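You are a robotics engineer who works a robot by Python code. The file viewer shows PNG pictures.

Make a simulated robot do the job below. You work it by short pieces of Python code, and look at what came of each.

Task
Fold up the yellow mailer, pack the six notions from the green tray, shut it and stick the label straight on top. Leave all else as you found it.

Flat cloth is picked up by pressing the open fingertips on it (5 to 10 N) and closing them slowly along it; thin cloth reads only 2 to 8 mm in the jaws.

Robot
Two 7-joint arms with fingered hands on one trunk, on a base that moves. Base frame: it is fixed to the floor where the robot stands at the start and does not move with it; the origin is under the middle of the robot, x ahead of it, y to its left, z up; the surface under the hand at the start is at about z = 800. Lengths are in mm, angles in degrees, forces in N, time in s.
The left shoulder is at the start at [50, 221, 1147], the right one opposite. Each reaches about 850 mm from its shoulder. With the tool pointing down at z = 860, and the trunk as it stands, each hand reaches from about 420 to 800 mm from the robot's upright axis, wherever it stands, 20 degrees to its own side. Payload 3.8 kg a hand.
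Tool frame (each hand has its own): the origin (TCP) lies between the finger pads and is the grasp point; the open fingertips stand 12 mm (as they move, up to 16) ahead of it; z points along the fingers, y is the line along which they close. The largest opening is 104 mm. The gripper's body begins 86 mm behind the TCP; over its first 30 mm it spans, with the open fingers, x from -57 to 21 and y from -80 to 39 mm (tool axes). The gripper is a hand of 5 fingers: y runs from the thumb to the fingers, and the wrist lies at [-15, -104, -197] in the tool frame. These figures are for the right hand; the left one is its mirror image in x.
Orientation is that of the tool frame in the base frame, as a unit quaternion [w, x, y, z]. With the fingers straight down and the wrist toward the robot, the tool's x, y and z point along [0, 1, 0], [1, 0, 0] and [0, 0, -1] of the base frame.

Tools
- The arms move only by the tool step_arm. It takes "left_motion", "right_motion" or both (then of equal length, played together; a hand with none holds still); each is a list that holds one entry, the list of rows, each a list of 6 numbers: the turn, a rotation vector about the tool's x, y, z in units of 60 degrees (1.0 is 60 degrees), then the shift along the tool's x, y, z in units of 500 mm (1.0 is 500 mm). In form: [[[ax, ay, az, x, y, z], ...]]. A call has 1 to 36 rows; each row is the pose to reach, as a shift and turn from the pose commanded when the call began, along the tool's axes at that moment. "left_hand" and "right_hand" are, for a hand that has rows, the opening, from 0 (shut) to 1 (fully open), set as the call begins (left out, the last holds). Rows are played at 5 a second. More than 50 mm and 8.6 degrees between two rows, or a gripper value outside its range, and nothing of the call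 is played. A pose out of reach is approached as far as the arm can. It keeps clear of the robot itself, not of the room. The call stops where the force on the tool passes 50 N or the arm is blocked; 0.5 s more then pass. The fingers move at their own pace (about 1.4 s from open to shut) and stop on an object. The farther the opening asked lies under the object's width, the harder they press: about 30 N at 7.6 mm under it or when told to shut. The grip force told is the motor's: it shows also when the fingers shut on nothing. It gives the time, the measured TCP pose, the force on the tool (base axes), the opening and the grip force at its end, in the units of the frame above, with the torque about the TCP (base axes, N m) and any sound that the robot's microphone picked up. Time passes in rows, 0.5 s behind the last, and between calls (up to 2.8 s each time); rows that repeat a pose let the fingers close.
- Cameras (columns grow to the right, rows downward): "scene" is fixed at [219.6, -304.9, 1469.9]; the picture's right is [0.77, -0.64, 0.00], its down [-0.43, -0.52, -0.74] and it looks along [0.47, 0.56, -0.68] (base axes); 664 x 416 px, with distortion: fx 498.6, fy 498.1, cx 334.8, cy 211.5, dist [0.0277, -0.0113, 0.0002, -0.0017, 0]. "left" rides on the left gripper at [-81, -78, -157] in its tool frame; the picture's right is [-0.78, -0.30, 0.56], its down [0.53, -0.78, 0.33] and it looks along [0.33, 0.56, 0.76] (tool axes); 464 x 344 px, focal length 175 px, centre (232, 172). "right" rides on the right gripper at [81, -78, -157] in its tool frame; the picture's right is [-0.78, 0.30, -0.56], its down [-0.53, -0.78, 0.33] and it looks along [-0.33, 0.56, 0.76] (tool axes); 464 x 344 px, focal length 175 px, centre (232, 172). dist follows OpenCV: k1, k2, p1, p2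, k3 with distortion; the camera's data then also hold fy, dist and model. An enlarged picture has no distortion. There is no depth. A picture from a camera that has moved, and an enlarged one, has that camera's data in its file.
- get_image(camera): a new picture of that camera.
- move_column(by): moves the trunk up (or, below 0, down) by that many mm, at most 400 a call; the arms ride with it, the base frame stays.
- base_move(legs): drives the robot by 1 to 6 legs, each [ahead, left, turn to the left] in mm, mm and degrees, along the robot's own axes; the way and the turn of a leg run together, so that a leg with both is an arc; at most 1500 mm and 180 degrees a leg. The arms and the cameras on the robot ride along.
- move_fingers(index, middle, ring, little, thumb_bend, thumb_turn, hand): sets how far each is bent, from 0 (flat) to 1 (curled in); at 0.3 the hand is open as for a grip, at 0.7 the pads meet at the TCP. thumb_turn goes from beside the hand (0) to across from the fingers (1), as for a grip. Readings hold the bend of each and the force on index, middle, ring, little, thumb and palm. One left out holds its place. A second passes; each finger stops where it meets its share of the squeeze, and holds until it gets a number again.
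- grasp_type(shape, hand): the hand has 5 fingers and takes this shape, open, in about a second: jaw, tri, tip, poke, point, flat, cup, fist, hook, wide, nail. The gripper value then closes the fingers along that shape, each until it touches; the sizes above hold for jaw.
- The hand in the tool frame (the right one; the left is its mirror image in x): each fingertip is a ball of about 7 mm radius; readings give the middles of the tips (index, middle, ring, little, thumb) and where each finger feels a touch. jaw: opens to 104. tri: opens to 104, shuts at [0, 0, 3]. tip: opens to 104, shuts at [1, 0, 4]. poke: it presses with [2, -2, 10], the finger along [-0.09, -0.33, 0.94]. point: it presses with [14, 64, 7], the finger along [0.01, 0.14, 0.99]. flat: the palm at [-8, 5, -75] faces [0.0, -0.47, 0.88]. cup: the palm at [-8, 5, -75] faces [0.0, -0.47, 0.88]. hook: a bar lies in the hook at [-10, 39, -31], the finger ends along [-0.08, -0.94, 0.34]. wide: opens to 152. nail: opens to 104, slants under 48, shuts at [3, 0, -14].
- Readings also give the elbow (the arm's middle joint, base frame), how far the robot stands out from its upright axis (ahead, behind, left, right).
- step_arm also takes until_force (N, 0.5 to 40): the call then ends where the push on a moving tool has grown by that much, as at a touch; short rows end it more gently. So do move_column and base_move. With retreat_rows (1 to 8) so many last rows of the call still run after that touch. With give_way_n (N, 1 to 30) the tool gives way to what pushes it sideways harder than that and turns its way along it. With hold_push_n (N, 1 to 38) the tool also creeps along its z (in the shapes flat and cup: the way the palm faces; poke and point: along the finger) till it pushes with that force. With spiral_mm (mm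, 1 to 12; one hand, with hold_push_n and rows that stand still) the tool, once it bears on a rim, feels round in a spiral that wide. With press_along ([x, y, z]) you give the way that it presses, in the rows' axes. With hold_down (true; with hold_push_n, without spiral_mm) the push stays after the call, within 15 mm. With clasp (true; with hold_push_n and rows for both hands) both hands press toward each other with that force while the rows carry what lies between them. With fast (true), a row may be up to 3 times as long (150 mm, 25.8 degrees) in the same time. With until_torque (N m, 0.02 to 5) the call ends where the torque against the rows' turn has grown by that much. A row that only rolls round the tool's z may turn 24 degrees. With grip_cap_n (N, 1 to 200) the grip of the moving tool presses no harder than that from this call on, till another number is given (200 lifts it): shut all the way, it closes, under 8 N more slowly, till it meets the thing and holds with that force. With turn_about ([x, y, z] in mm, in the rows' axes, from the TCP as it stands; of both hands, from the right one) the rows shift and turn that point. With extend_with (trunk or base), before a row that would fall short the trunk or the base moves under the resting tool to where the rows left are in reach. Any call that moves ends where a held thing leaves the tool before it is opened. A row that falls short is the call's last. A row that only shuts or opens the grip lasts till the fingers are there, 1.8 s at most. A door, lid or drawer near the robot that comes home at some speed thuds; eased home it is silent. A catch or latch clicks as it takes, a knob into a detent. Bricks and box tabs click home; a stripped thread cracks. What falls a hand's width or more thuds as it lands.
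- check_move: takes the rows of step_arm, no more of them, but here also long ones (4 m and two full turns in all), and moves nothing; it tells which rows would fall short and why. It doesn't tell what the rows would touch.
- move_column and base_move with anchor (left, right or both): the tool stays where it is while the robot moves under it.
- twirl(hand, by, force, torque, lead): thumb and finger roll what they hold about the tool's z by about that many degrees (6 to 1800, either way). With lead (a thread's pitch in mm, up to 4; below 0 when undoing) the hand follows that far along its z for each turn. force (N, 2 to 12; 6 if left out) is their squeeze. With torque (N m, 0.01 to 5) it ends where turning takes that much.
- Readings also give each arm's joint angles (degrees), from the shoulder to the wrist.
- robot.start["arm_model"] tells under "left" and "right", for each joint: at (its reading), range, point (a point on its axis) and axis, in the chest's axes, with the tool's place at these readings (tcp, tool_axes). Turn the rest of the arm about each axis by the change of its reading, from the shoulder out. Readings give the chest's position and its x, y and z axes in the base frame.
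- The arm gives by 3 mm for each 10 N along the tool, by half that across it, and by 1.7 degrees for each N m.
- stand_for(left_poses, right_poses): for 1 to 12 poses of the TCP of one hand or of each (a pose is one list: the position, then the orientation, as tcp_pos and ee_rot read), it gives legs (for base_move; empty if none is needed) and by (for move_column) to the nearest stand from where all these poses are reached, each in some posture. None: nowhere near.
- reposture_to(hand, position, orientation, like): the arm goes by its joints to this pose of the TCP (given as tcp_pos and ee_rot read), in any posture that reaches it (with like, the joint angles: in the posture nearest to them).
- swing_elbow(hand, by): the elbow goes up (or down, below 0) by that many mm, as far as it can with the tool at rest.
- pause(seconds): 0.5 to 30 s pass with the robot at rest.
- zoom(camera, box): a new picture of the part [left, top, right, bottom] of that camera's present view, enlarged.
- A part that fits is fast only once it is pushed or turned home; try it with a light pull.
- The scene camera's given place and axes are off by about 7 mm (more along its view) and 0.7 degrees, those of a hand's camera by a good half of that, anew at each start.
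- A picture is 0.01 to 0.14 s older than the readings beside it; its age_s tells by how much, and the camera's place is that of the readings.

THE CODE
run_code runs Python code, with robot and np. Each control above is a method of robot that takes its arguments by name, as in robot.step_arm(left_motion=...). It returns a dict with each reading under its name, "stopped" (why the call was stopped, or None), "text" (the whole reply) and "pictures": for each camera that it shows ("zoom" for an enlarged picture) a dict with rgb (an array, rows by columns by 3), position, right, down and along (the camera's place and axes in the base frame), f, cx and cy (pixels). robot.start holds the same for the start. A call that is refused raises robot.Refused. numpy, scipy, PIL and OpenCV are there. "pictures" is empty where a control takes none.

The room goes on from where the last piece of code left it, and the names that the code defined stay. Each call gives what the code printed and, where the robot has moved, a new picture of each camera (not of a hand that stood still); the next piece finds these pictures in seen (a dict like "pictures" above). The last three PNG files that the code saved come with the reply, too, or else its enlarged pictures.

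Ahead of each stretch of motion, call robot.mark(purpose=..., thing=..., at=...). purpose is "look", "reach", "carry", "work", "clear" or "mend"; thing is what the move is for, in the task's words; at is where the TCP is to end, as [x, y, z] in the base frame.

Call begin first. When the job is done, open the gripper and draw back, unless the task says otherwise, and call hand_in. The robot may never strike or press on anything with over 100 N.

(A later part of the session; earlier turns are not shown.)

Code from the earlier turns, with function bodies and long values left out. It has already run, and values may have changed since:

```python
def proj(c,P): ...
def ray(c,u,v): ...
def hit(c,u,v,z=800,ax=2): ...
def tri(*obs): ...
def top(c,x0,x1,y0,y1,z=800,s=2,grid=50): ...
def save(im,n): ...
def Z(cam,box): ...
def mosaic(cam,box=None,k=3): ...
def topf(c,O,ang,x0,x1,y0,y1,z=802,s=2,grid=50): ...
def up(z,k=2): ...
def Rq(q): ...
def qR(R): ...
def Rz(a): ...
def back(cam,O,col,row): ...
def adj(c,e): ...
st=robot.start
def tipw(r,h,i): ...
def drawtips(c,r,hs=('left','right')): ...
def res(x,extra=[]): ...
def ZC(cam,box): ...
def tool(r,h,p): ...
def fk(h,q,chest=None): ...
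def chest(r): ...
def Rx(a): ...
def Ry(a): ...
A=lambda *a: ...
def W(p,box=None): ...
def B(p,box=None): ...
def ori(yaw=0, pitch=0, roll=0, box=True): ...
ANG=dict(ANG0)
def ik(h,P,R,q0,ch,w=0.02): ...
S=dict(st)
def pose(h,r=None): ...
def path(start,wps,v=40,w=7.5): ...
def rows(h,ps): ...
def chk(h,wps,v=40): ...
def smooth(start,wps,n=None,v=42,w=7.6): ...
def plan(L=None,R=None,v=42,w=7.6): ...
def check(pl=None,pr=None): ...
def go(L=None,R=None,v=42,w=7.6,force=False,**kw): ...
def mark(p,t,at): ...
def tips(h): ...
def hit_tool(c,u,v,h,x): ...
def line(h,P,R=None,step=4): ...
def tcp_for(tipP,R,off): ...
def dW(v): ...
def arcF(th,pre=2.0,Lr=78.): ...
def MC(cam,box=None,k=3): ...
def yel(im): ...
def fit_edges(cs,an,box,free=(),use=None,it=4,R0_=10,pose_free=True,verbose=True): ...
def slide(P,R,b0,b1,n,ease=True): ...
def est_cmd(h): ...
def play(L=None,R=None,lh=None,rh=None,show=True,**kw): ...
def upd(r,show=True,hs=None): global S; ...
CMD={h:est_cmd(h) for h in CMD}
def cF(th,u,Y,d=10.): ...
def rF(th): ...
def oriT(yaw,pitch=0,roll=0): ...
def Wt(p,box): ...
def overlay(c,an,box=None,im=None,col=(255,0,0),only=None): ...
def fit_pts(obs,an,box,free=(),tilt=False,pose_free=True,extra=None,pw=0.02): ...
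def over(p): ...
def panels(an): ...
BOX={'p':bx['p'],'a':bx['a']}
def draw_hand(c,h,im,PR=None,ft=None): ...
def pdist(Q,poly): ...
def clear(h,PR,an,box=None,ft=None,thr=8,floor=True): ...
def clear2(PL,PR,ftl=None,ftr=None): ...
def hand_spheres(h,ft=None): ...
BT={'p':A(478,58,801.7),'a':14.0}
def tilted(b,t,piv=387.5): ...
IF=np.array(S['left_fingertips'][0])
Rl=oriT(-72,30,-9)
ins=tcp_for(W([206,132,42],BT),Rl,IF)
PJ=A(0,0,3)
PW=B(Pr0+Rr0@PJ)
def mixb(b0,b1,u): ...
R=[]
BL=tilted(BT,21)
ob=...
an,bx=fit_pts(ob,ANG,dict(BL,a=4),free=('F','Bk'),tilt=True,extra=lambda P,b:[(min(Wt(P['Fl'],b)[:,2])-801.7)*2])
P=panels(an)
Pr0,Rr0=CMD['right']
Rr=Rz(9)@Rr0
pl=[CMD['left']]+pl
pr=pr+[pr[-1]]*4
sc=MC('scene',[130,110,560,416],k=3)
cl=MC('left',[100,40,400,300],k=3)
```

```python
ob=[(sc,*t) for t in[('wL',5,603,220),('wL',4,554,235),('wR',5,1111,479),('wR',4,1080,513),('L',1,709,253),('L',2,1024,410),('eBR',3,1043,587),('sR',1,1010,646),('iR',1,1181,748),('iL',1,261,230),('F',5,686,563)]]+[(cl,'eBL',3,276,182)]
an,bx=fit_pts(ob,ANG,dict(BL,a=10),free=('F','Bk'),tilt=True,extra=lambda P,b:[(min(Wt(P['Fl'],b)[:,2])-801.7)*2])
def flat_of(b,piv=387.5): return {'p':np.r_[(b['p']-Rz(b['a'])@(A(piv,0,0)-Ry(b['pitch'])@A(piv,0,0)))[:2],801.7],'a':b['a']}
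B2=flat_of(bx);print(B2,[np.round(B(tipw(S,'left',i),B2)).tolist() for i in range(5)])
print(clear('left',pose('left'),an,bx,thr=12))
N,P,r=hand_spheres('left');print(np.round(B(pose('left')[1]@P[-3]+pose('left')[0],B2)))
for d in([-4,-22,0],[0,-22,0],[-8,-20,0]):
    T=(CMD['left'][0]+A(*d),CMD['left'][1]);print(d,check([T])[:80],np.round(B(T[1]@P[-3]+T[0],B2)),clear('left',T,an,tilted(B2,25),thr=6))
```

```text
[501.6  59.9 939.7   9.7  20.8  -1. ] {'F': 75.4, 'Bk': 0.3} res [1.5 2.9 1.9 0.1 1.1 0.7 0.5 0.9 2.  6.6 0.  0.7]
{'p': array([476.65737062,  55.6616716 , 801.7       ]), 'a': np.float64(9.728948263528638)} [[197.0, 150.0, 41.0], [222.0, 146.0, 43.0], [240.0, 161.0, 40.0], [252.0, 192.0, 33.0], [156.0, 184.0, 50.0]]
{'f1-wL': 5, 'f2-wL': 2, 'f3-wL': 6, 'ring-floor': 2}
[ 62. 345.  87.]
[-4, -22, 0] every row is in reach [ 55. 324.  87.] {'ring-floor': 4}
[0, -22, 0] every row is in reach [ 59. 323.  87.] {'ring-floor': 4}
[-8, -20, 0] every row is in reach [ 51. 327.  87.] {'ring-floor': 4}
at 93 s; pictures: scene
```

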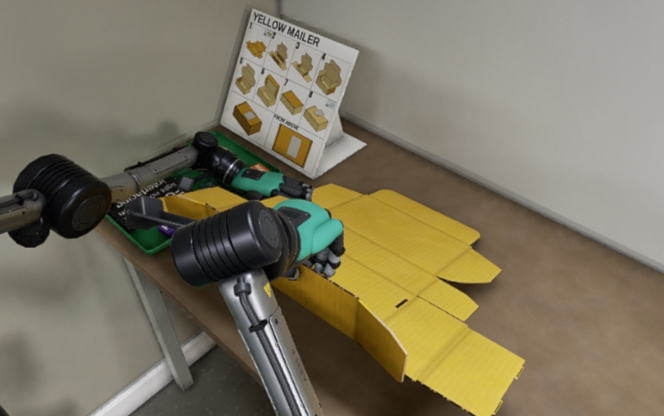

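```python
BOX=B2
T=(CMD['left'][0]+A(2,-26,-2),CMD['left'][1]);Pr0,Rr0=CMD['right']
mark('mend','lid of the mailer',T[0])
go(L=[T],R=[(Pr0+A(6,1,14),Rr0)],v=9)
def Rr_(y,p): return ori(y,p)
R=[(tcp_for(W([-62,-32,170]),Rr_(14,11),PJ),Rr_(14,11)),(tcp_for(W([-88,-30,105]),Rr_(10,15),PJ),Rr_(10,15)),(tcp_for(W([-99,-30,66]),Rr_(7,18),PJ),Rr_(7,18))]
mark('carry','yellow mailer',R[-1][0])
go(R=R,v=20,show='both')
sc=MC('scene',[130,110,560,416],k=3);save(overlay(sc,dict(ANG,Bk=18)),'a.png')
cl=MC('left',[100,40,400,300],k=3);save(cl['rgb'],'b.png')
```

```text
t 94.7 stopped: None
  left box [175.8, 189.7, -26.3] F [0.6, -0.0, 0.6] w 0.0 ff [0.0, 0.0, 0.0, 0.0, 0.0, 0.0] q [55, 23, -1, 29, 85, -82, -91]
  right box [-35.5, -34.5, 246.1] F [-0.3, -0.0, 0.0] w 0.0 ff [13.0, 8.0, 1.4, 0.1, 22.3, 0.1] q [58, 13, -38, 126, 31, -107, 34]
   right off last row by [ 2.  -1.5  2. ] 0.3
t 97.4 stopped: None
  left box [175.7, 189.3, -26.5] F [-0.2, -0.4, -1.4] w 0.0 ff [0.0, 0.1, 0.1, 0.0, 0.8, 0.1] q [55, 23, -1, 29, 85, -82, -91]
  right box [-101.7, -29.8, 68.5] F [-0.1, 1.5, 1.6] w 0.0 ff [14.1, 5.3, 5.1, 0.1, 24.2, 0.0] q [29, 31, -62, 138, -10, -84, 54]
at 97 s; pictures: scene, right, left, a.png, b.png
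```

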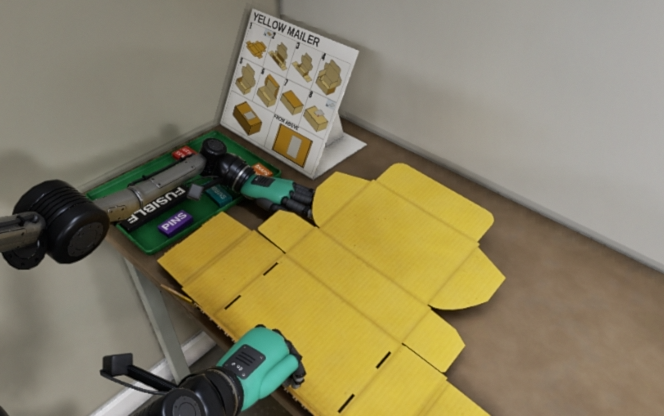

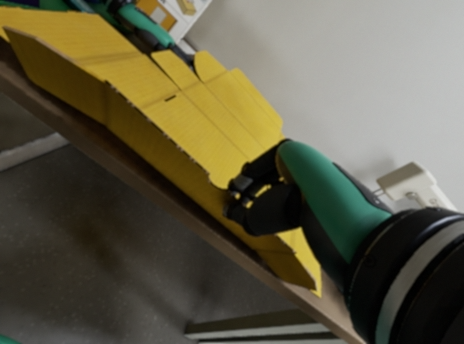

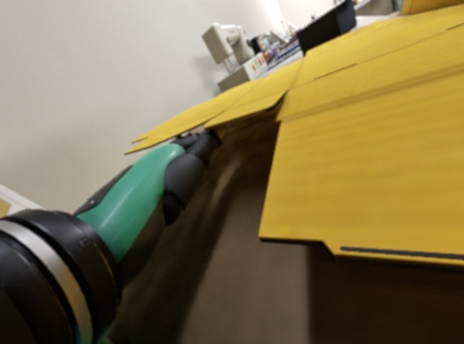

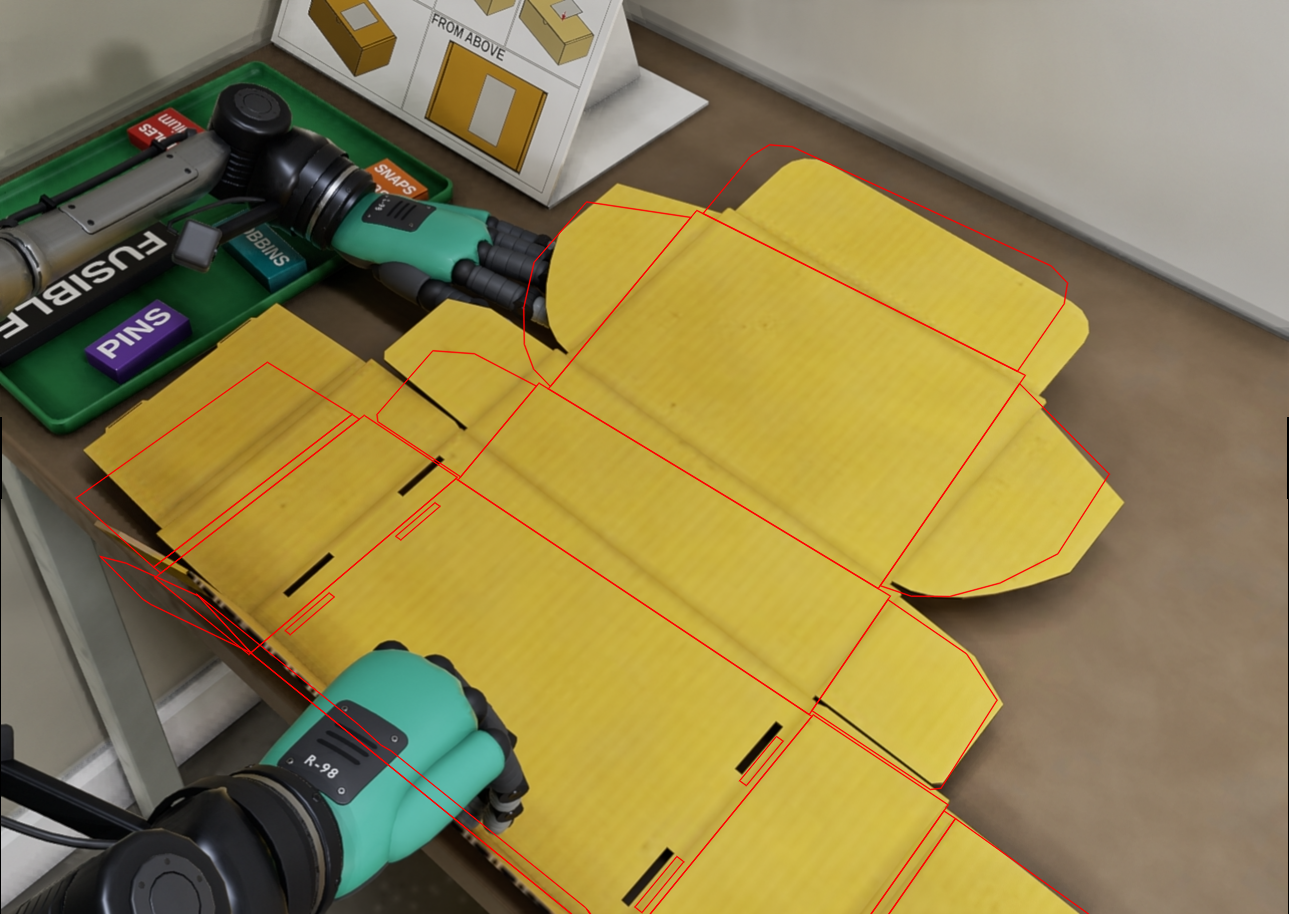

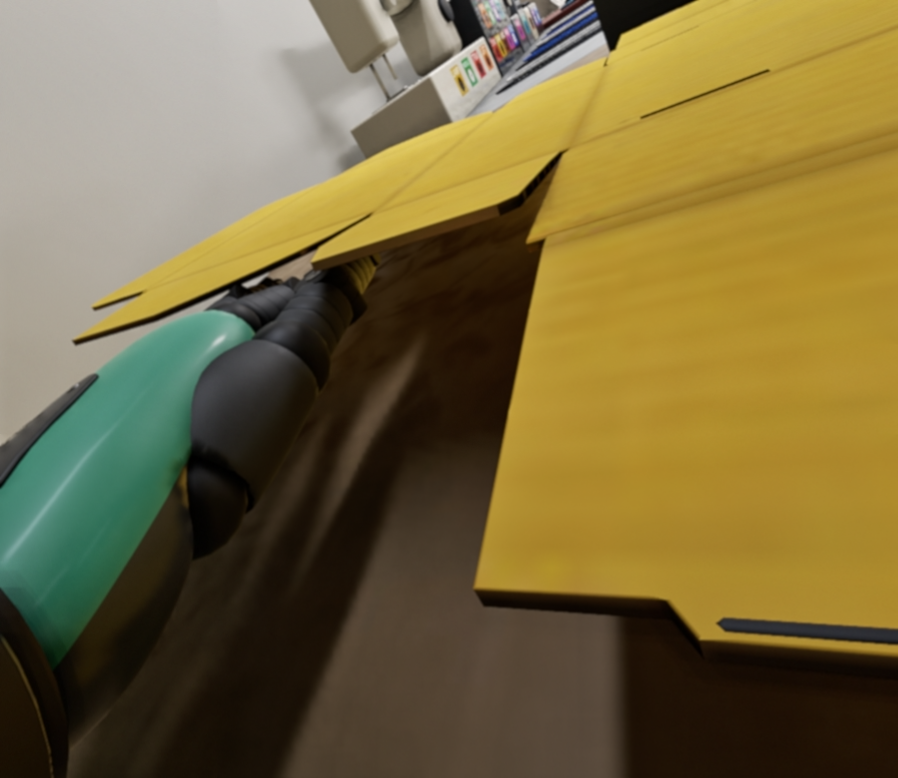

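```python
Pl0,Rl0=CMD['left'];tip=Pl0+Rl0@IF
Rl=oriT(-72,34,0);T=(tcp_for(tip+A(0,0,6),Rl,IF),Rl)
print(clear('left',T,ANG,thr=8),check([T])[:80])
mark('work','lid of the mailer',T[0])
go(L=[T],w=3.5,show='both')
mark('clear','front wall of the mailer',CMD['right'][0])
play(R=[CMD['right']],rh=0.3,show='both')
sc=MC('scene',[130,110,560,416],k=3);save(sc['rgb'],'a.png')
cl=MC('left',[100,40,400,300],k=3);save(cl['rgb'],'b.png')
```

```text
{'ring-floor': -1, 'wrist-floor': 7} every row is in reach
t 98.7 stopped: None
  left box [180.9, 186.5, -24.1] F [-0.1, -0.3, -0.1] w 0.0 ff [0.0, 0.5, 0.0, 0.0, 0.1, 0.0] q [43, 24, 1, 46, 91, -74, -91]
  right box [-101.2, -30.2, 68.5] F [-0.0, 0.5, 0.9] w 0.0 ff [14.0, 5.2, 4.9, 0.1, 24.2, 0.0] q [29, 31, -62, 138, -10, -85, 54]
   left off last row by [ 1.  -2.1 -1. ] 0.4
t 100.3 stopped: None
  left box [180.9, 186.5, -24.0] F [-0.9, -1.1, -0.2] w 0.0 ff [0.0, 0.6, 0.1, 0.0, 0.1, 0.0] q [43, 24, 1, 46, 91, -74, -91]
  right box [-100.3, -30.4, 68.0] F [-0.8, 0.3, 0.4] w 30.3 ff [0.1, 0.0, 0.0, 0.0, 0.0, 0.1] q [29, 31, -62, 138, -10, -84, 54]
at 100 s; pictures: scene, right, left, a.png, b.png
```

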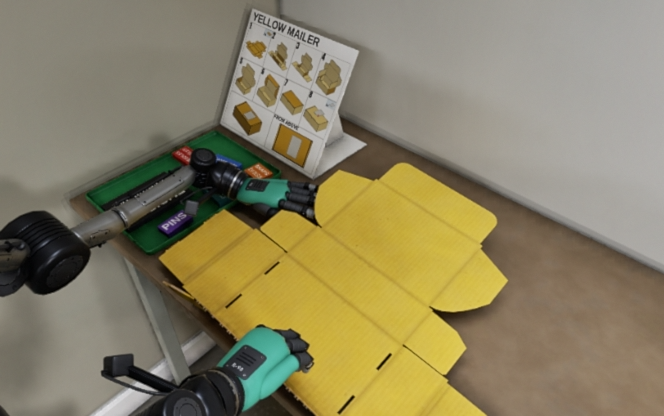

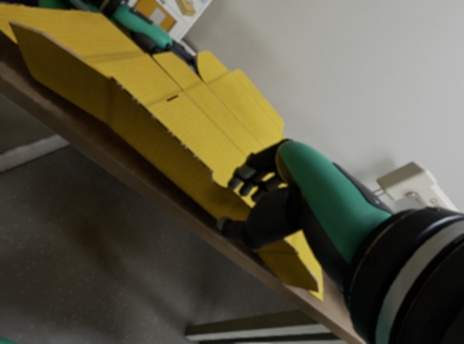

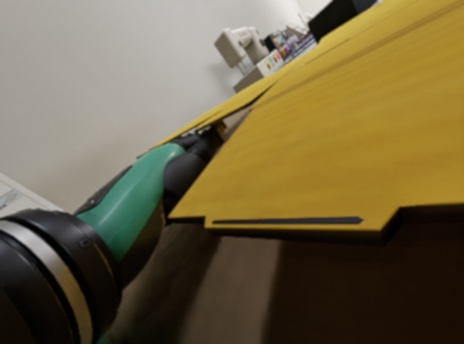

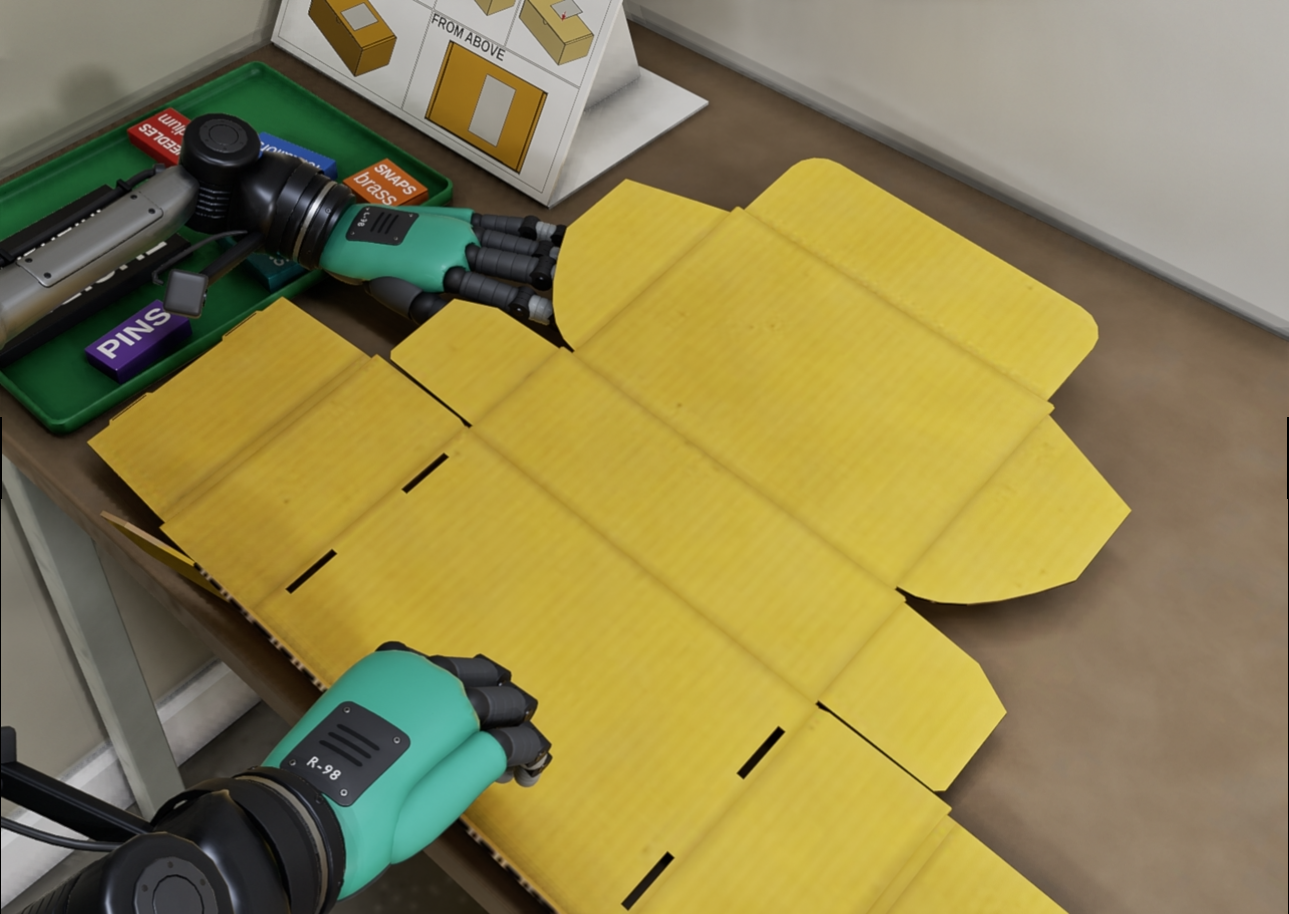

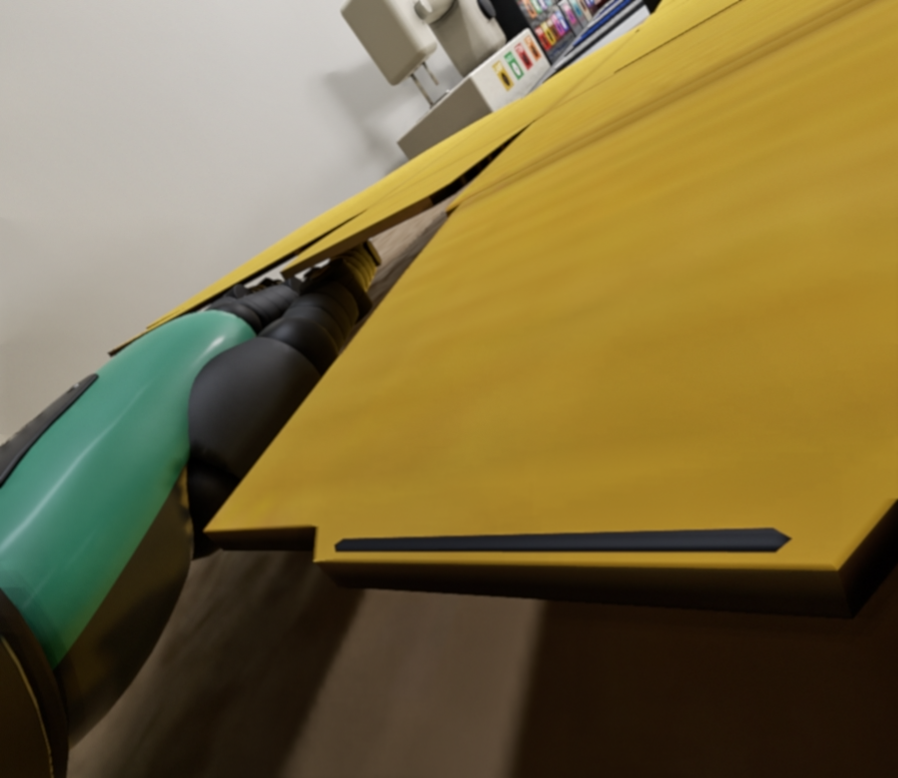

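```python
ob=[(sc,*t) for t in[('wL',5,627,180),('wR',5,1131,511),('wR',4,1077,579),('L',1,737,207),('L',2,1054,407),('eBR',3,1006,712),('eBR',4,979,661),('sR',1,950,808),('iL',1,283,297),('iL',2,88,442),('sL',1,377,355),('Bk',1,563,347)]]+[(cl,'iL',1,205,531),(cl,'wL',5,109,353),(cl,'sL',1,446,212)]
an,bx=fit_pts(ob,ANG,dict(BOX,p=BOX['p']+A(0,0,20),pitch=-8),free=('Bk',),tilt=True)
BOX={'p':np.r_[bx['p'][:2]+A(1,1.5),801.7],'a':bx['a']}
Pr0,Rr0=CMD['right']
HR=(W([-8,-112,48]),ori(62,-3.5))
R=[(Pr0+dW([-8,0,42]),Rr0),(W([-50,-75,125]),ori(34,8)),(HR[0]+A(0,0,35),HR[1]),HR]
pl,pr=plan(None,R)
for p in pr: print(clear('right',p,an,bx,ft=st['right_fingertips']),end=' ')
mark('reach','yellow mailer',HR[0])
go(R=R,rh=1,grip_cap_n=200)
mark('work','lid of the mailer',CMD['left'][0])
upd(robot.move_fingers(thumb_bend=0.9,hand='left'),hs=['left']);print(S['left_fingertips'],S['left_bend']);print(tips('left'))
```

```text
[477.9  55.4 821.2   5.8  -9.6   4.5] {'Bk': -0.3} res [0.6 1.5 0.1 1.8 1.7 0.7 1.7 1.1 4.  1.  0.7 0.5 2.1 5.3 2.4]
{} {} {} {} {} {} {} {} {} {} {} t 103.0 stopped: None
  right box [-7.1, -114.5, 47.4] F [1.1, -0.5, 0.1] w 94.9 ff [0.1, 0.0, 0.0, 0.0, 0.0, 0.1] q [48, 34, -45, 105, 64, -76, -19]
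   right off last row by [ 0.9 -2.5 -0.6] 0.4
t 104.0 stopped: None
  left box [165.2, 197.7, -24.0] F [0.7, 0.6, -0.2] w 63.7 ff [0.0, 0.5, 0.1, 0.0, 0.1, 0.0] q [43, 24, 1, 46, 91, -74, -91]
[[-10.4, 94.1, -20.8], [10.6, 104.5, -17.7], [32.7, 98.6, -24.0], [54.8, 76.4, -36.4], [-58.1, 39.4, -52.4]] [0.01, 0.01, 0.0, 0.0, 0.87, 0.0]
[[185.3 133.3  45.7]
 [208.7 133.3  48.9]
 [224.9 150.6  50.8]
 [233.6 183.   48.7]
 [114.7 168.9  41.6]]
at 104 s; pictures: scene, right, left
```

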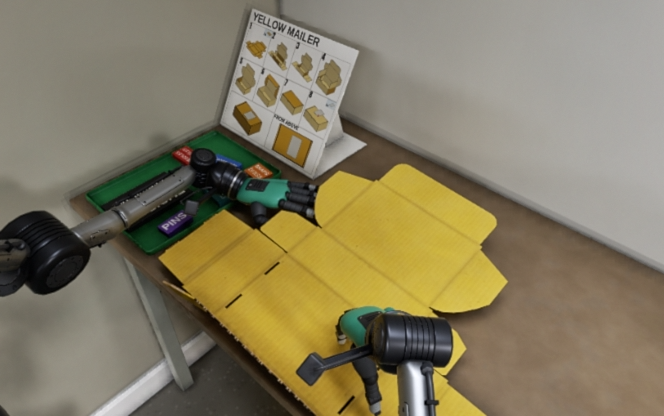

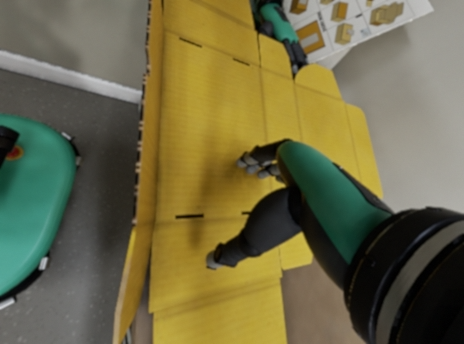

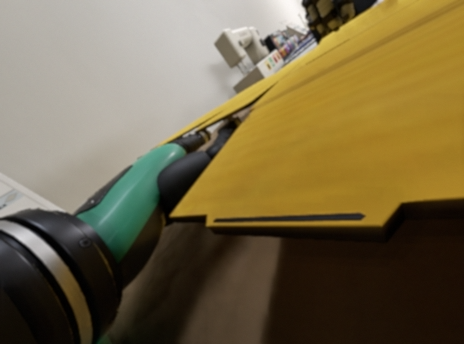

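```python
upd(robot.move_fingers(thumb_bend=0.1,hand='left'),hs=['left']);print(S['left_fingertips'],S['left_bend'])
CMD['right']=pose('right')
mark('work','yellow mailer',W([-8,-112,10]))
play(R=line('right',W([-7,-113,13]),step=7),show='both')
play(R=[CMD['right']]*4,hold_push_n=28,hold_down=True,show='both')
print(tips('left'),tips('right'))
sc=MC('scene',[130,110,560,416],k=3)
an,bx=fit_edges([sc],dict(ANG,Bk=22),BOX,free=('Bk','L'),R0_=12,use=('slot','iL','sL','L','wR','Fl','wL','eBR'))
save(overlay(sc,an,bx),'a.png')
```

```text
t 107.3 stopped: None
  left box [165.2, 197.6, -24.0] F [-0.9, 0.7, -1.2] w 159.8 ff [0.0, 0.6, 0.0, 0.1, 0.1, 0.0] q [43, 24, 1, 46, 91, -74, -91]
[[-11.5, 93.8, -22.1], [10.6, 104.5, -17.7], [32.7, 98.6, -24.0], [54.8, 76.4, -36.4], [-108.1, -36.7, -85.8]] [0.01, 0.01, 0.0, 0.0, 0.29, 0.0]
t 108.8 stopped: None
  left box [163.5, 199.0, -25.5] F [-2.2, 2.2, -0.5] w 168.2 ff [2.0, 1.7, 0.1, 0.1, 0.5, 0.0] q [43, 24, 1, 46, 91, -74, -91]
  right box [-8.2, -108.7, 18.3] F [-0.8, -3.5, 12.0] w 93.0 ff [0.0, 11.9, 0.0, 0.0, 0.1, 0.0] q [45, 34, -46, 104, 62, -71, -21]
   right off last row by [-1.1  4.8  1.7] 0.5
t 110.1 stopped: None
  left box [163.0, 199.6, -23.7] F [0.1, 1.0, 0.1] w 167.2 ff [4.1, 0.2, 0.0, 0.1, 1.1, 0.1] q [43, 24, 1, 46, 91, -74, -91]
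  right box [-6.8, -110.3, 13.7] F [-2.0, -6.7, 22.9] w 94.4 ff [0.0, 23.1, 0.0, 0.1, 0.1, 0.1] q [44, 35, -46, 103, 62, -69, -22]
   right off last row by [ 1.7 -1.2 -7.9] 0.5
[[182.8 136.1  40.9]
 [205.3 134.4  49.1]
 [222.4 152.4  51.2]
 [231.1 184.9  49.1]
 [ 32.1 235.1   8.7]] [[  15.   -56.5   10.4]
 [  30.3  -64.3    9. ]
 [  46.3  -72.    13.4]
 [  57.2  -80.9   33.8]
 [ -35.1 -162.1   13.2]]
box [476.49  56.47   5.77] {'Bk': np.float64(25.7), 'L': np.float64(-3.7)} n 140 med 0.46
at 110 s; pictures: scene, right, left, a.png
```

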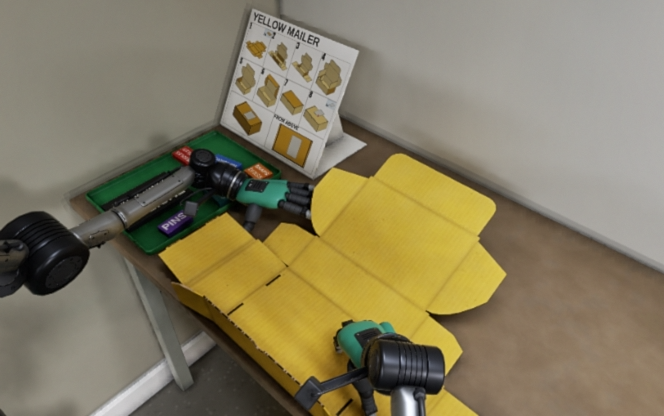

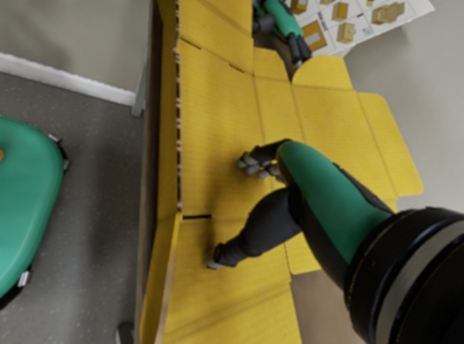

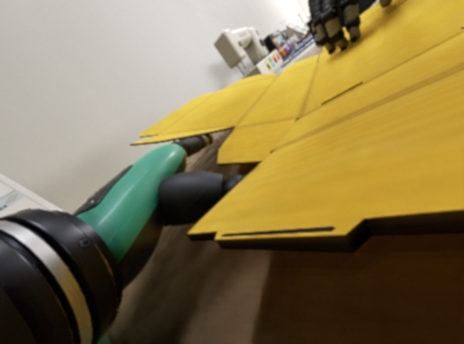

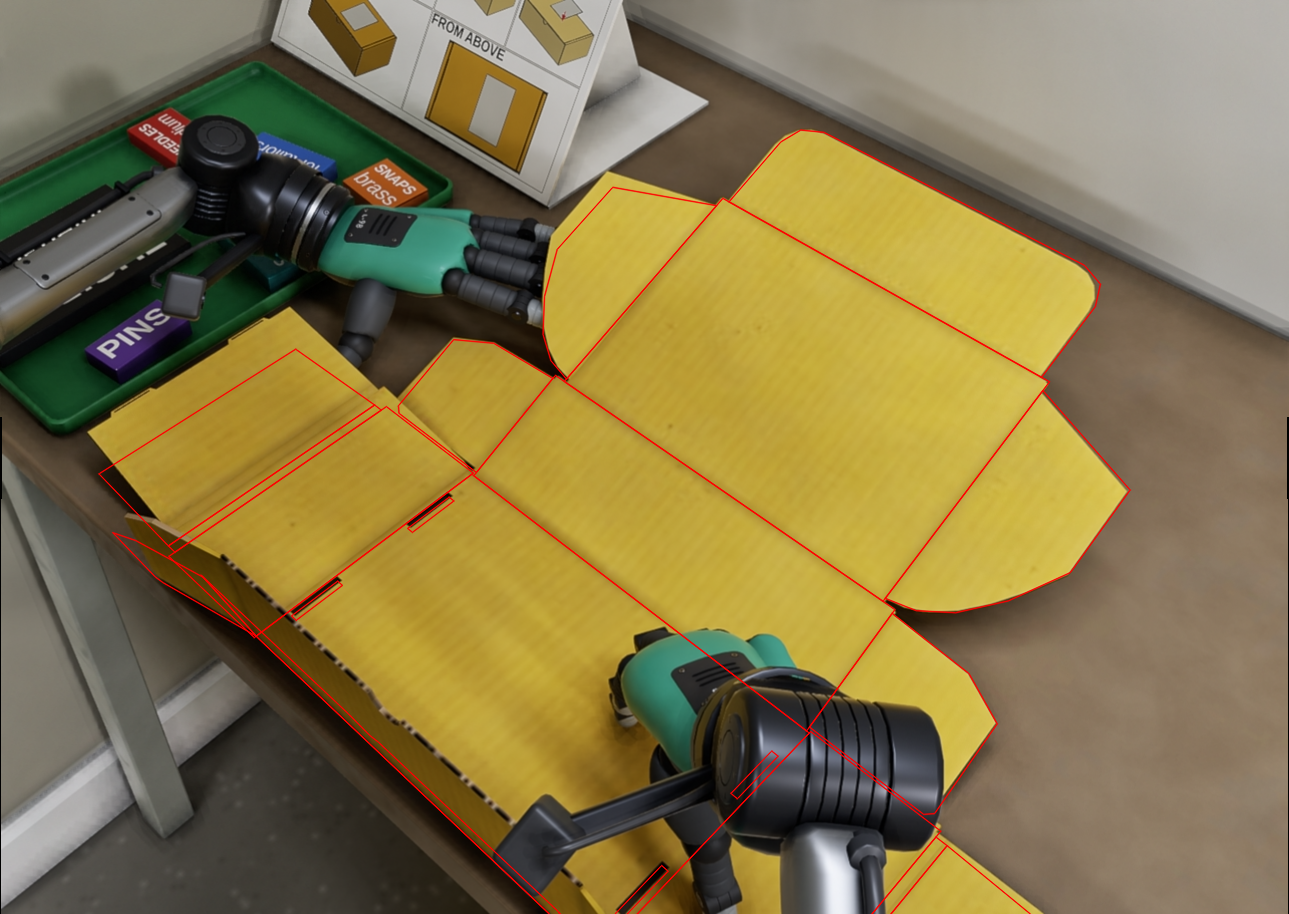

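```python
BOX={'p':bx['p'],'a':bx['a']}
Pr0,Rr0=CMD['right']
mark('work','yellow mailer',Pr0)
play(R=[(Pr0,Rr0@Rx(-1.5)),(Pr0,Rr0@Rx(-3.0)),(Pr0,Rr0@Rx(-3.0))],hold_push_n=30,hold_down=True)
CMD['left']=pose('left');Pl0,Rl0=CMD['left']
mark('mend','lid of the mailer',Pl0+dW([6,3,45]))
play(L=[(Pl0+dW([1,0,2]),Rl0)],grip_cap_n=4)
upd(robot.move_fingers(thumb_turn=0.97,hand='left'),hs=['left']);print(S['left_fingertips'],S['left_bend'],tips('left')[4])
play(L=line('left',Pl0+dW([5,2,26]),step=8));print(S['left_bend'],tips('left'))
sc=MC('scene',[130,90,560,416],k=3);save(sc['rgb'],'a.png')
```

```text
t 111.4 stopped: None
  right box [-5.4, -110.3, 11.1] F [-2.8, -7.7, 29.0] w 94.5 ff [0.0, 23.6, 0.0, 0.0, 5.6, 0.0] q [42, 36, -44, 104, 63, -66, -24]
   right off last row by [-0.8  0.2 -4.5] 0.5
t 112.1 stopped: None
  left box [165.0, 198.4, -21.8] F [0.8, 1.3, -5.3] w 166.8 ff [2.1, 1.4, 0.0, 0.0, 1.4, 0.1] q [43, 24, 1, 46, 91, -74, -91]
t 113.0 stopped: None
  left box [165.2, 199.1, -20.2] F [1.0, 2.8, -3.0] w 165.3 ff [2.6, 1.0, 0.1, 0.1, 3.6, 0.0] q [43, 24, 1, 46, 91, -74, -90]
[[-10.4, 87.4, -14.8], [9.6, 104.6, -15.7], [32.7, 98.6, -24.0], [54.8, 76.4, -36.4], [-100.4, -57.3, -70.0]] [0.07, 0.01, 0.0, 0.0, 0.0, 0.21] [ 37.1 233.    6.5]
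t 114.3 stopped: None
  left box [171.5, 200.4, 4.9] F [0.7, 2.6, -5.4] w 166.2 ff [3.3, 0.2, 0.0, 0.1, 1.6, 0.1] q [43, 25, 1, 49, 90, -75, -87]
   left off last row by [ 1.2 -1.5  3.4] 0.1
[0.07, 0.01, 0.0, 0.0, 0.0, 0.21] [[191.8 139.6  65.4]
 [214.4 135.1  77.4]
 [230.8 153.2  79.9]
 [239.5 185.7  77.8]
 [ 45.1 237.1  26.8]]
at 114 s; pictures: scene, left, a.png
```

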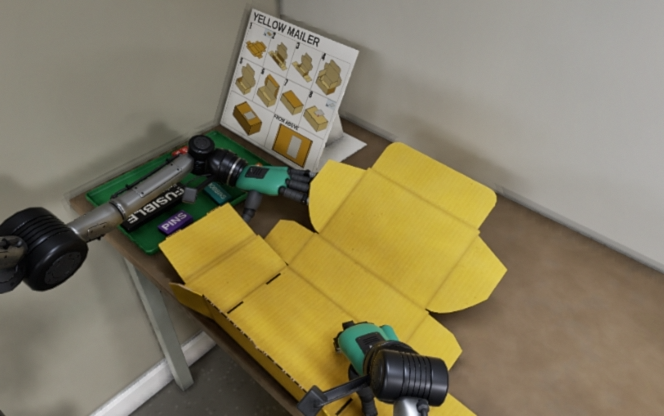

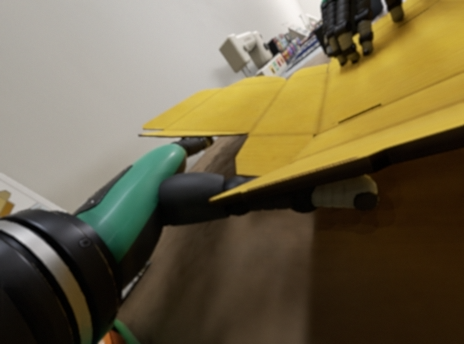

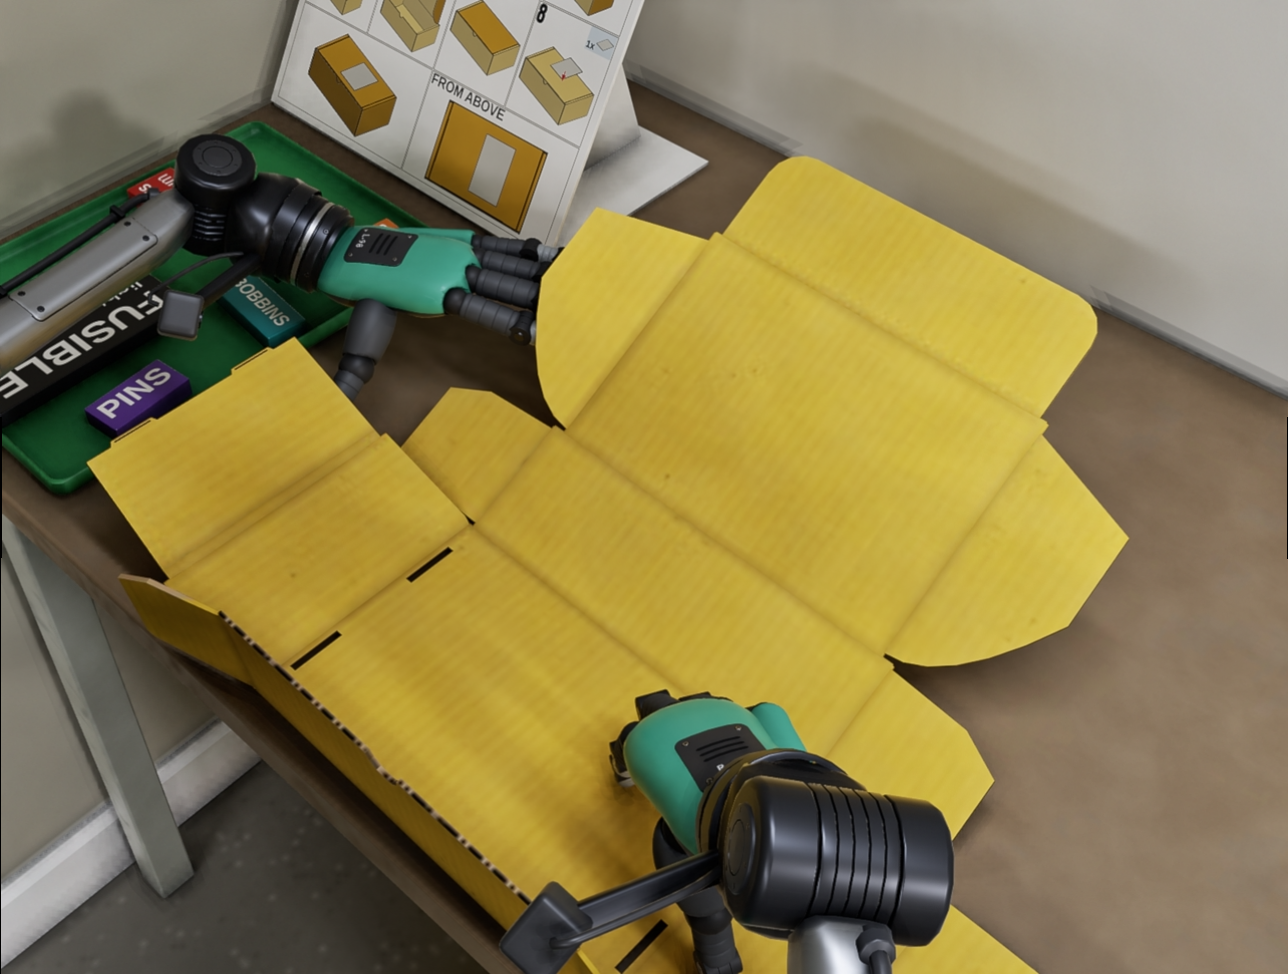

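```python
upd(robot.move_fingers(thumb_turn=0.97,thumb_bend=0.3,hand='left'),hs=['left']);print(S['left_fingertips'][4],S['left_bend'],tips('left')[4])
Pl0,Rl0=CMD['left']
play(L=line('left',Pl0+dW([6,3,20]),step=8));print(S['left_bend'],tips('left'))
upd(robot.move_fingers(thumb_turn=0.97,thumb_bend=0.3,hand='left'),hs=['left']);print(S['left_fingertips'][4],S['left_bend'],tips('left')[4])
sc=MC('scene',[130,90,560,416],k=3);save(sc['rgb'],'a.png')
```

```text
t 117.5 stopped: None
  left box [171.4, 200.7, 5.1] F [1.0, 2.0, -5.4] w 164.4 ff [2.8, 0.5, 0.0, 0.0, 1.6, 0.1] q [44, 25, 1, 49, 91, -75, -87]
[-97.5, -62.3, -61.4] [0.08, 0.01, 0.0, 0.01, 0.0, 0.22] [ 46.  234.9  20.9]
t 118.6 stopped: None
  left box [176.2, 203.9, 24.0] F [0.6, 1.0, -4.6] w 164.0 ff [3.0, 0.0, 0.0, 0.0, 1.3, 0.0] q [45, 26, 1, 50, 90, -76, -84]
[0.08, 0.0, 0.0, 0.01, 0.0, 0.22] [[195.7 142.1  84.6]
 [219.  138.7  96.7]
 [235.4 156.8  99.1]
 [243.6 190.5  95.4]
 [ 50.9 238.6  39.9]]
t 119.4 stopped: None
  left box [176.5, 204.7, 24.5] F [2.0, 1.6, -2.8] w 157.7 ff [2.6, 0.1, 0.0, 0.0, 1.5, 0.0] q [45, 26, 1, 50, 90, -76, -84]
[-94.7, -59.4, -54.1] [0.09, 0.0, 0.0, 0.01, 0.13, 0.25] [ 56.5 234.6  36. ]
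at 120 s; pictures: scene, left, a.png
```

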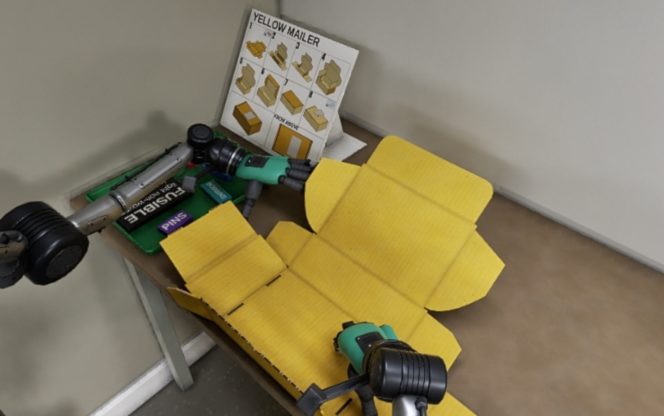

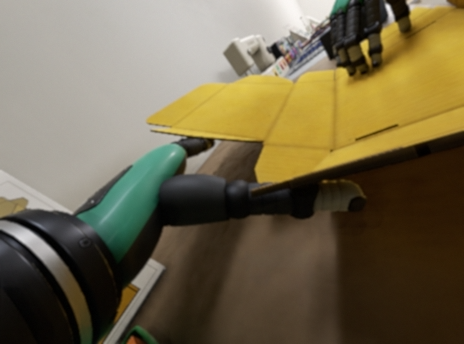

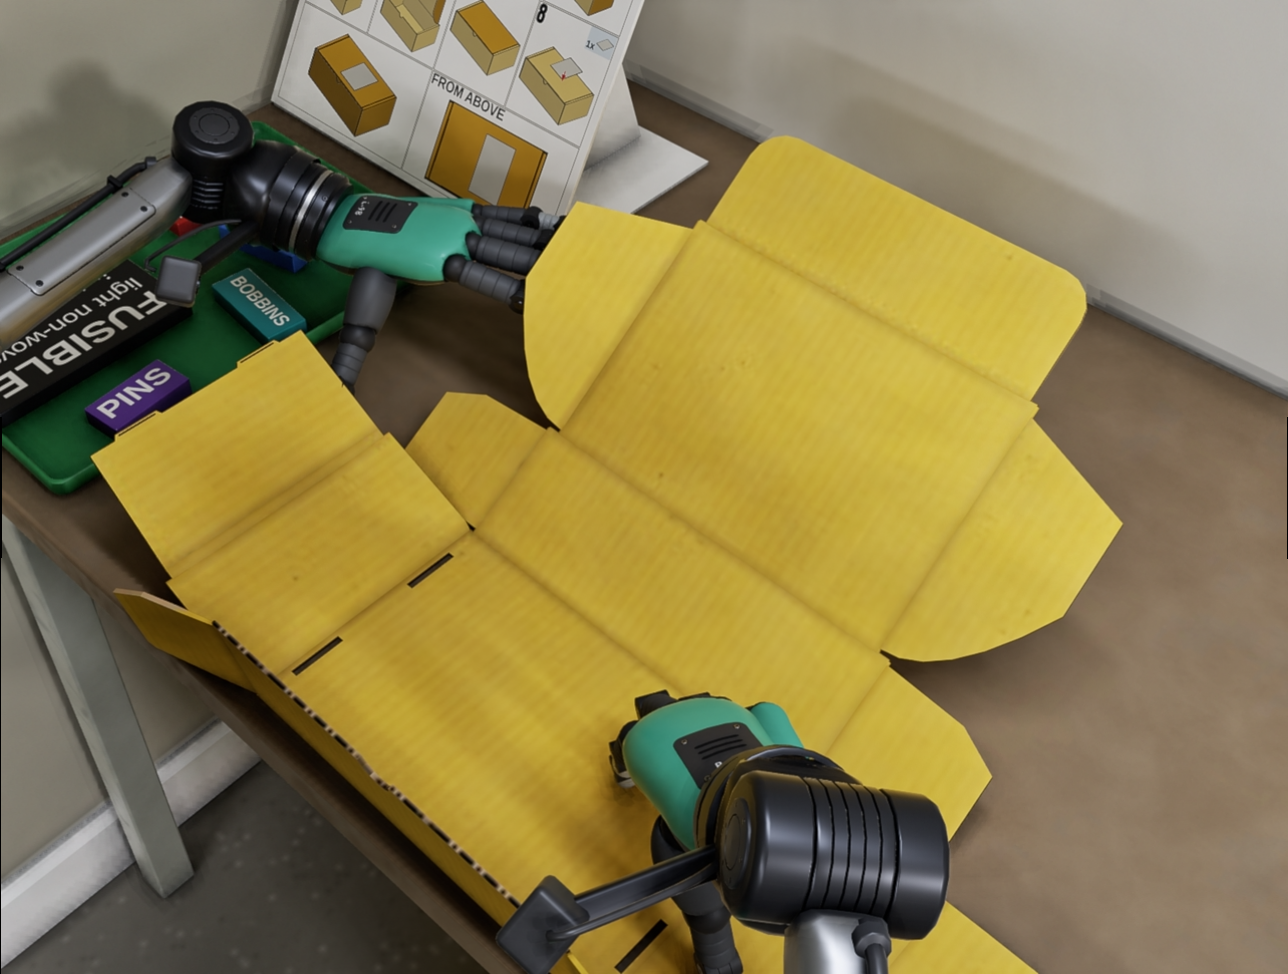

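```python
Pl0,Rl0=CMD['left']
play(L=[(Pl0+dW([3,0,2]),Rl0)],grip_cap_n=14)
upd(robot.move_fingers(thumb_turn=0.7,thumb_bend=0.3,hand='left'),hs=['left']);print(S['left_fingertips'][4],S['left_bend'],tips('left'))
sc=MC('scene',[130,90,560,416],k=3)
an,bx=fit_edges([sc],dict(ANG,Bk=42,L=0,wL=12,sL=8),BOX,free=('Bk','L','wL','sL'),R0_=12,use=('slot','iL','sL','L','wR','Fl','wL','eBR'))
save(overlay(sc,an,bx),'a.png')
```

```text
t 122.3 stopped: None
  left box [179.4, 204.4, 27.1] F [1.2, 2.1, -3.0] w 158.5 ff [2.0, 0.7, 0.0, 0.1, 0.9, 0.0] q [46, 26, 1, 50, 90, -76, -85]
t 123.2 stopped: None
  left box [179.6, 204.2, 27.1] F [1.2, 2.5, -2.2] w 147.8 ff [1.5, 1.0, 0.1, 0.1, 1.1, 0.0] q [46, 26, 1, 50, 90, -76, -84]
[-89.7, -53.7, -42.0] [0.11, 0.01, 0.0, 0.0, 0.27, 0.3] [[199.4 143.7  83. ]
 [222.9 139.1  98.8]
 [239.1 157.1 102. ]
 [248.1 189.3  99.1]
 [ 69.2 226.   32.1]]
box [476.93  58.05   6.04] {'Bk': np.float64(31.6), 'L': np.float64(3.0), 'wL': np.float64(32.9), 'sL': np.float64(28.2)} n 245 med 0.59
at 123 s; pictures: scene, left, a.png
```

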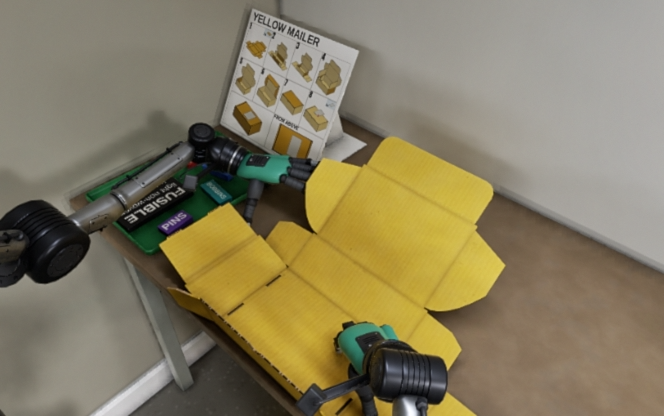

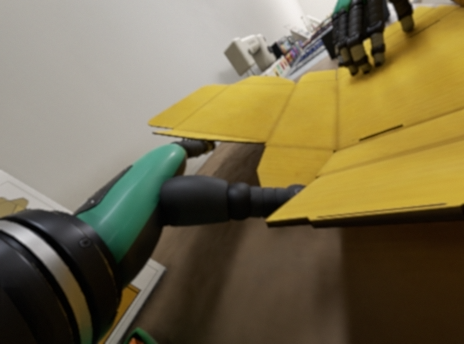

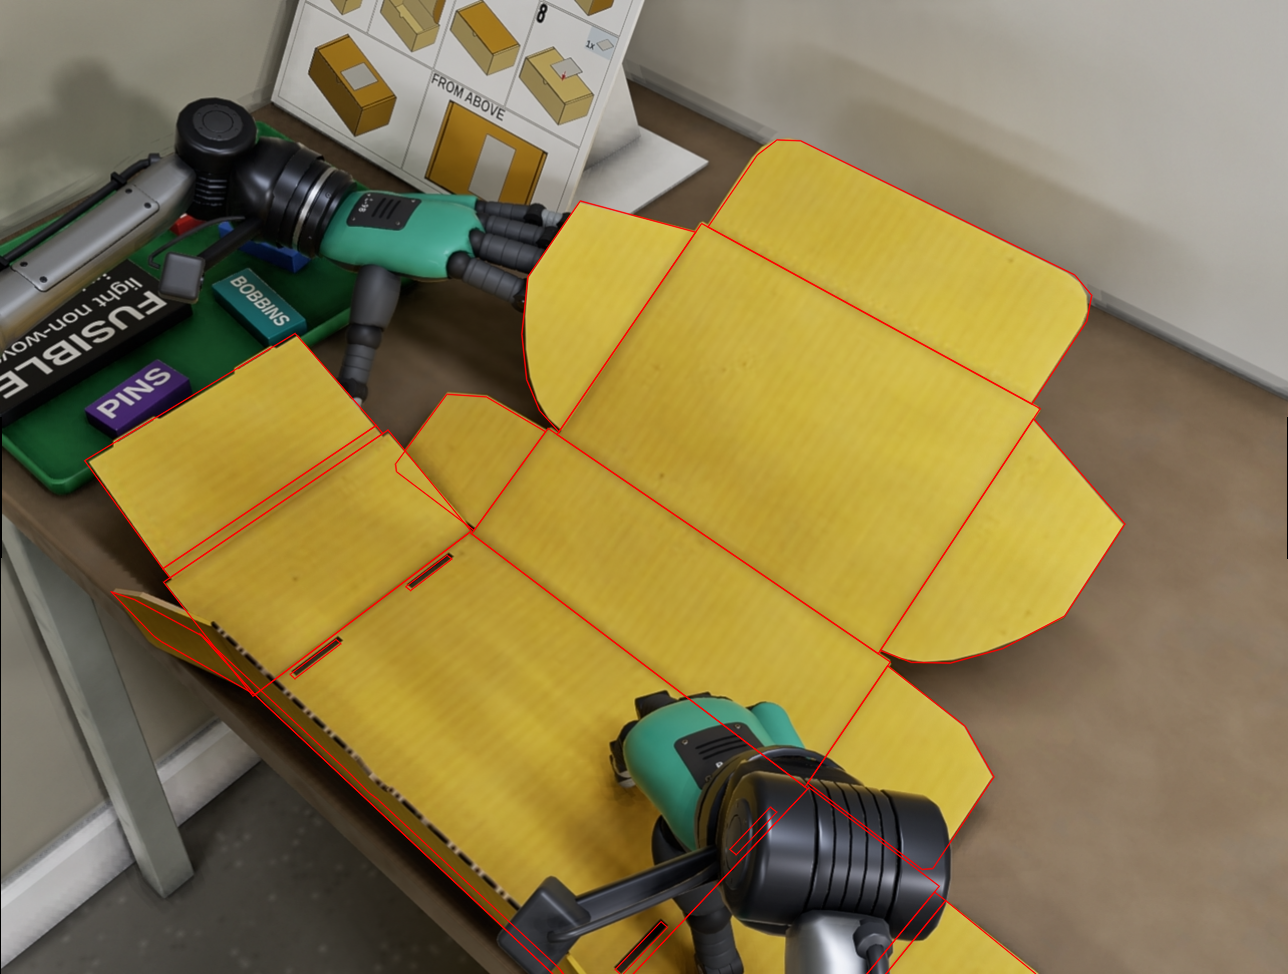

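```python
BOX={'p':bx['p'],'a':bx['a']}
Pl0,Rl0=CMD['left']
play(L=[(Pl0+dW([4,-4,1]),Rl0)],grip_cap_n=200)
upd(robot.move_fingers(thumb_turn=0.6,thumb_bend=0.3,index=0,hand='left'),hs=['left']);print(S['left_fingertips'],S['left_bend'],tips('left'))
sc=MC('scene',[130,90,560,416],k=3)
an,bx=fit_edges([sc],dict(an,sL=10),BOX,free=('Bk','L','wL','sL'),R0_=16,it=6,use=('slot','iL','sL','L','wR','Fl','wL','eBR'))
save(overlay(sc,an,bx),'a.png')
```

```text
t 126.1 stopped: None
  left box [182.8, 199.1, 28.8] F [0.1, 2.2, -3.6] w 150.1 ff [1.6, 0.8, 0.1, 0.0, 0.8, 0.0] q [47, 26, 0, 49, 90, -76, -84]
   left off last row by [-1.9  2.1  0.5] 0.1
t 127.4 stopped: None
  left box [184.3, 198.0, 26.9] F [0.9, 0.5, -2.4] w 135.5 ff [2.7, 0.0, 0.1, 0.0, 0.2, 0.1] q [47, 25, 0, 48, 90, -76, -84]
[[-7.5, 91.6, -17.4], [10.8, 104.3, -15.8], [32.7, 98.6, -24.0], [54.7, 74.7, -36.3], [-65.0, -48.7, -13.0]] [0.04, 0.01, 0.0, 0.01, 0.32, 0.56] [[206.8 135.1  92.5]
 [228.3 132.9  98.1]
 [244.  150.8 101.6]
 [252.1 184.4  98.4]
 [104.9 212.4  10.9]]
box [477.45  58.54   5.78] {'Bk': np.float64(37.2), 'L': np.float64(-1.4), 'wL': np.float64(33.2), 'sL': np.float64(9.0)} n 193 med 0.4
at 128 s; pictures: scene, left, a.png
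```

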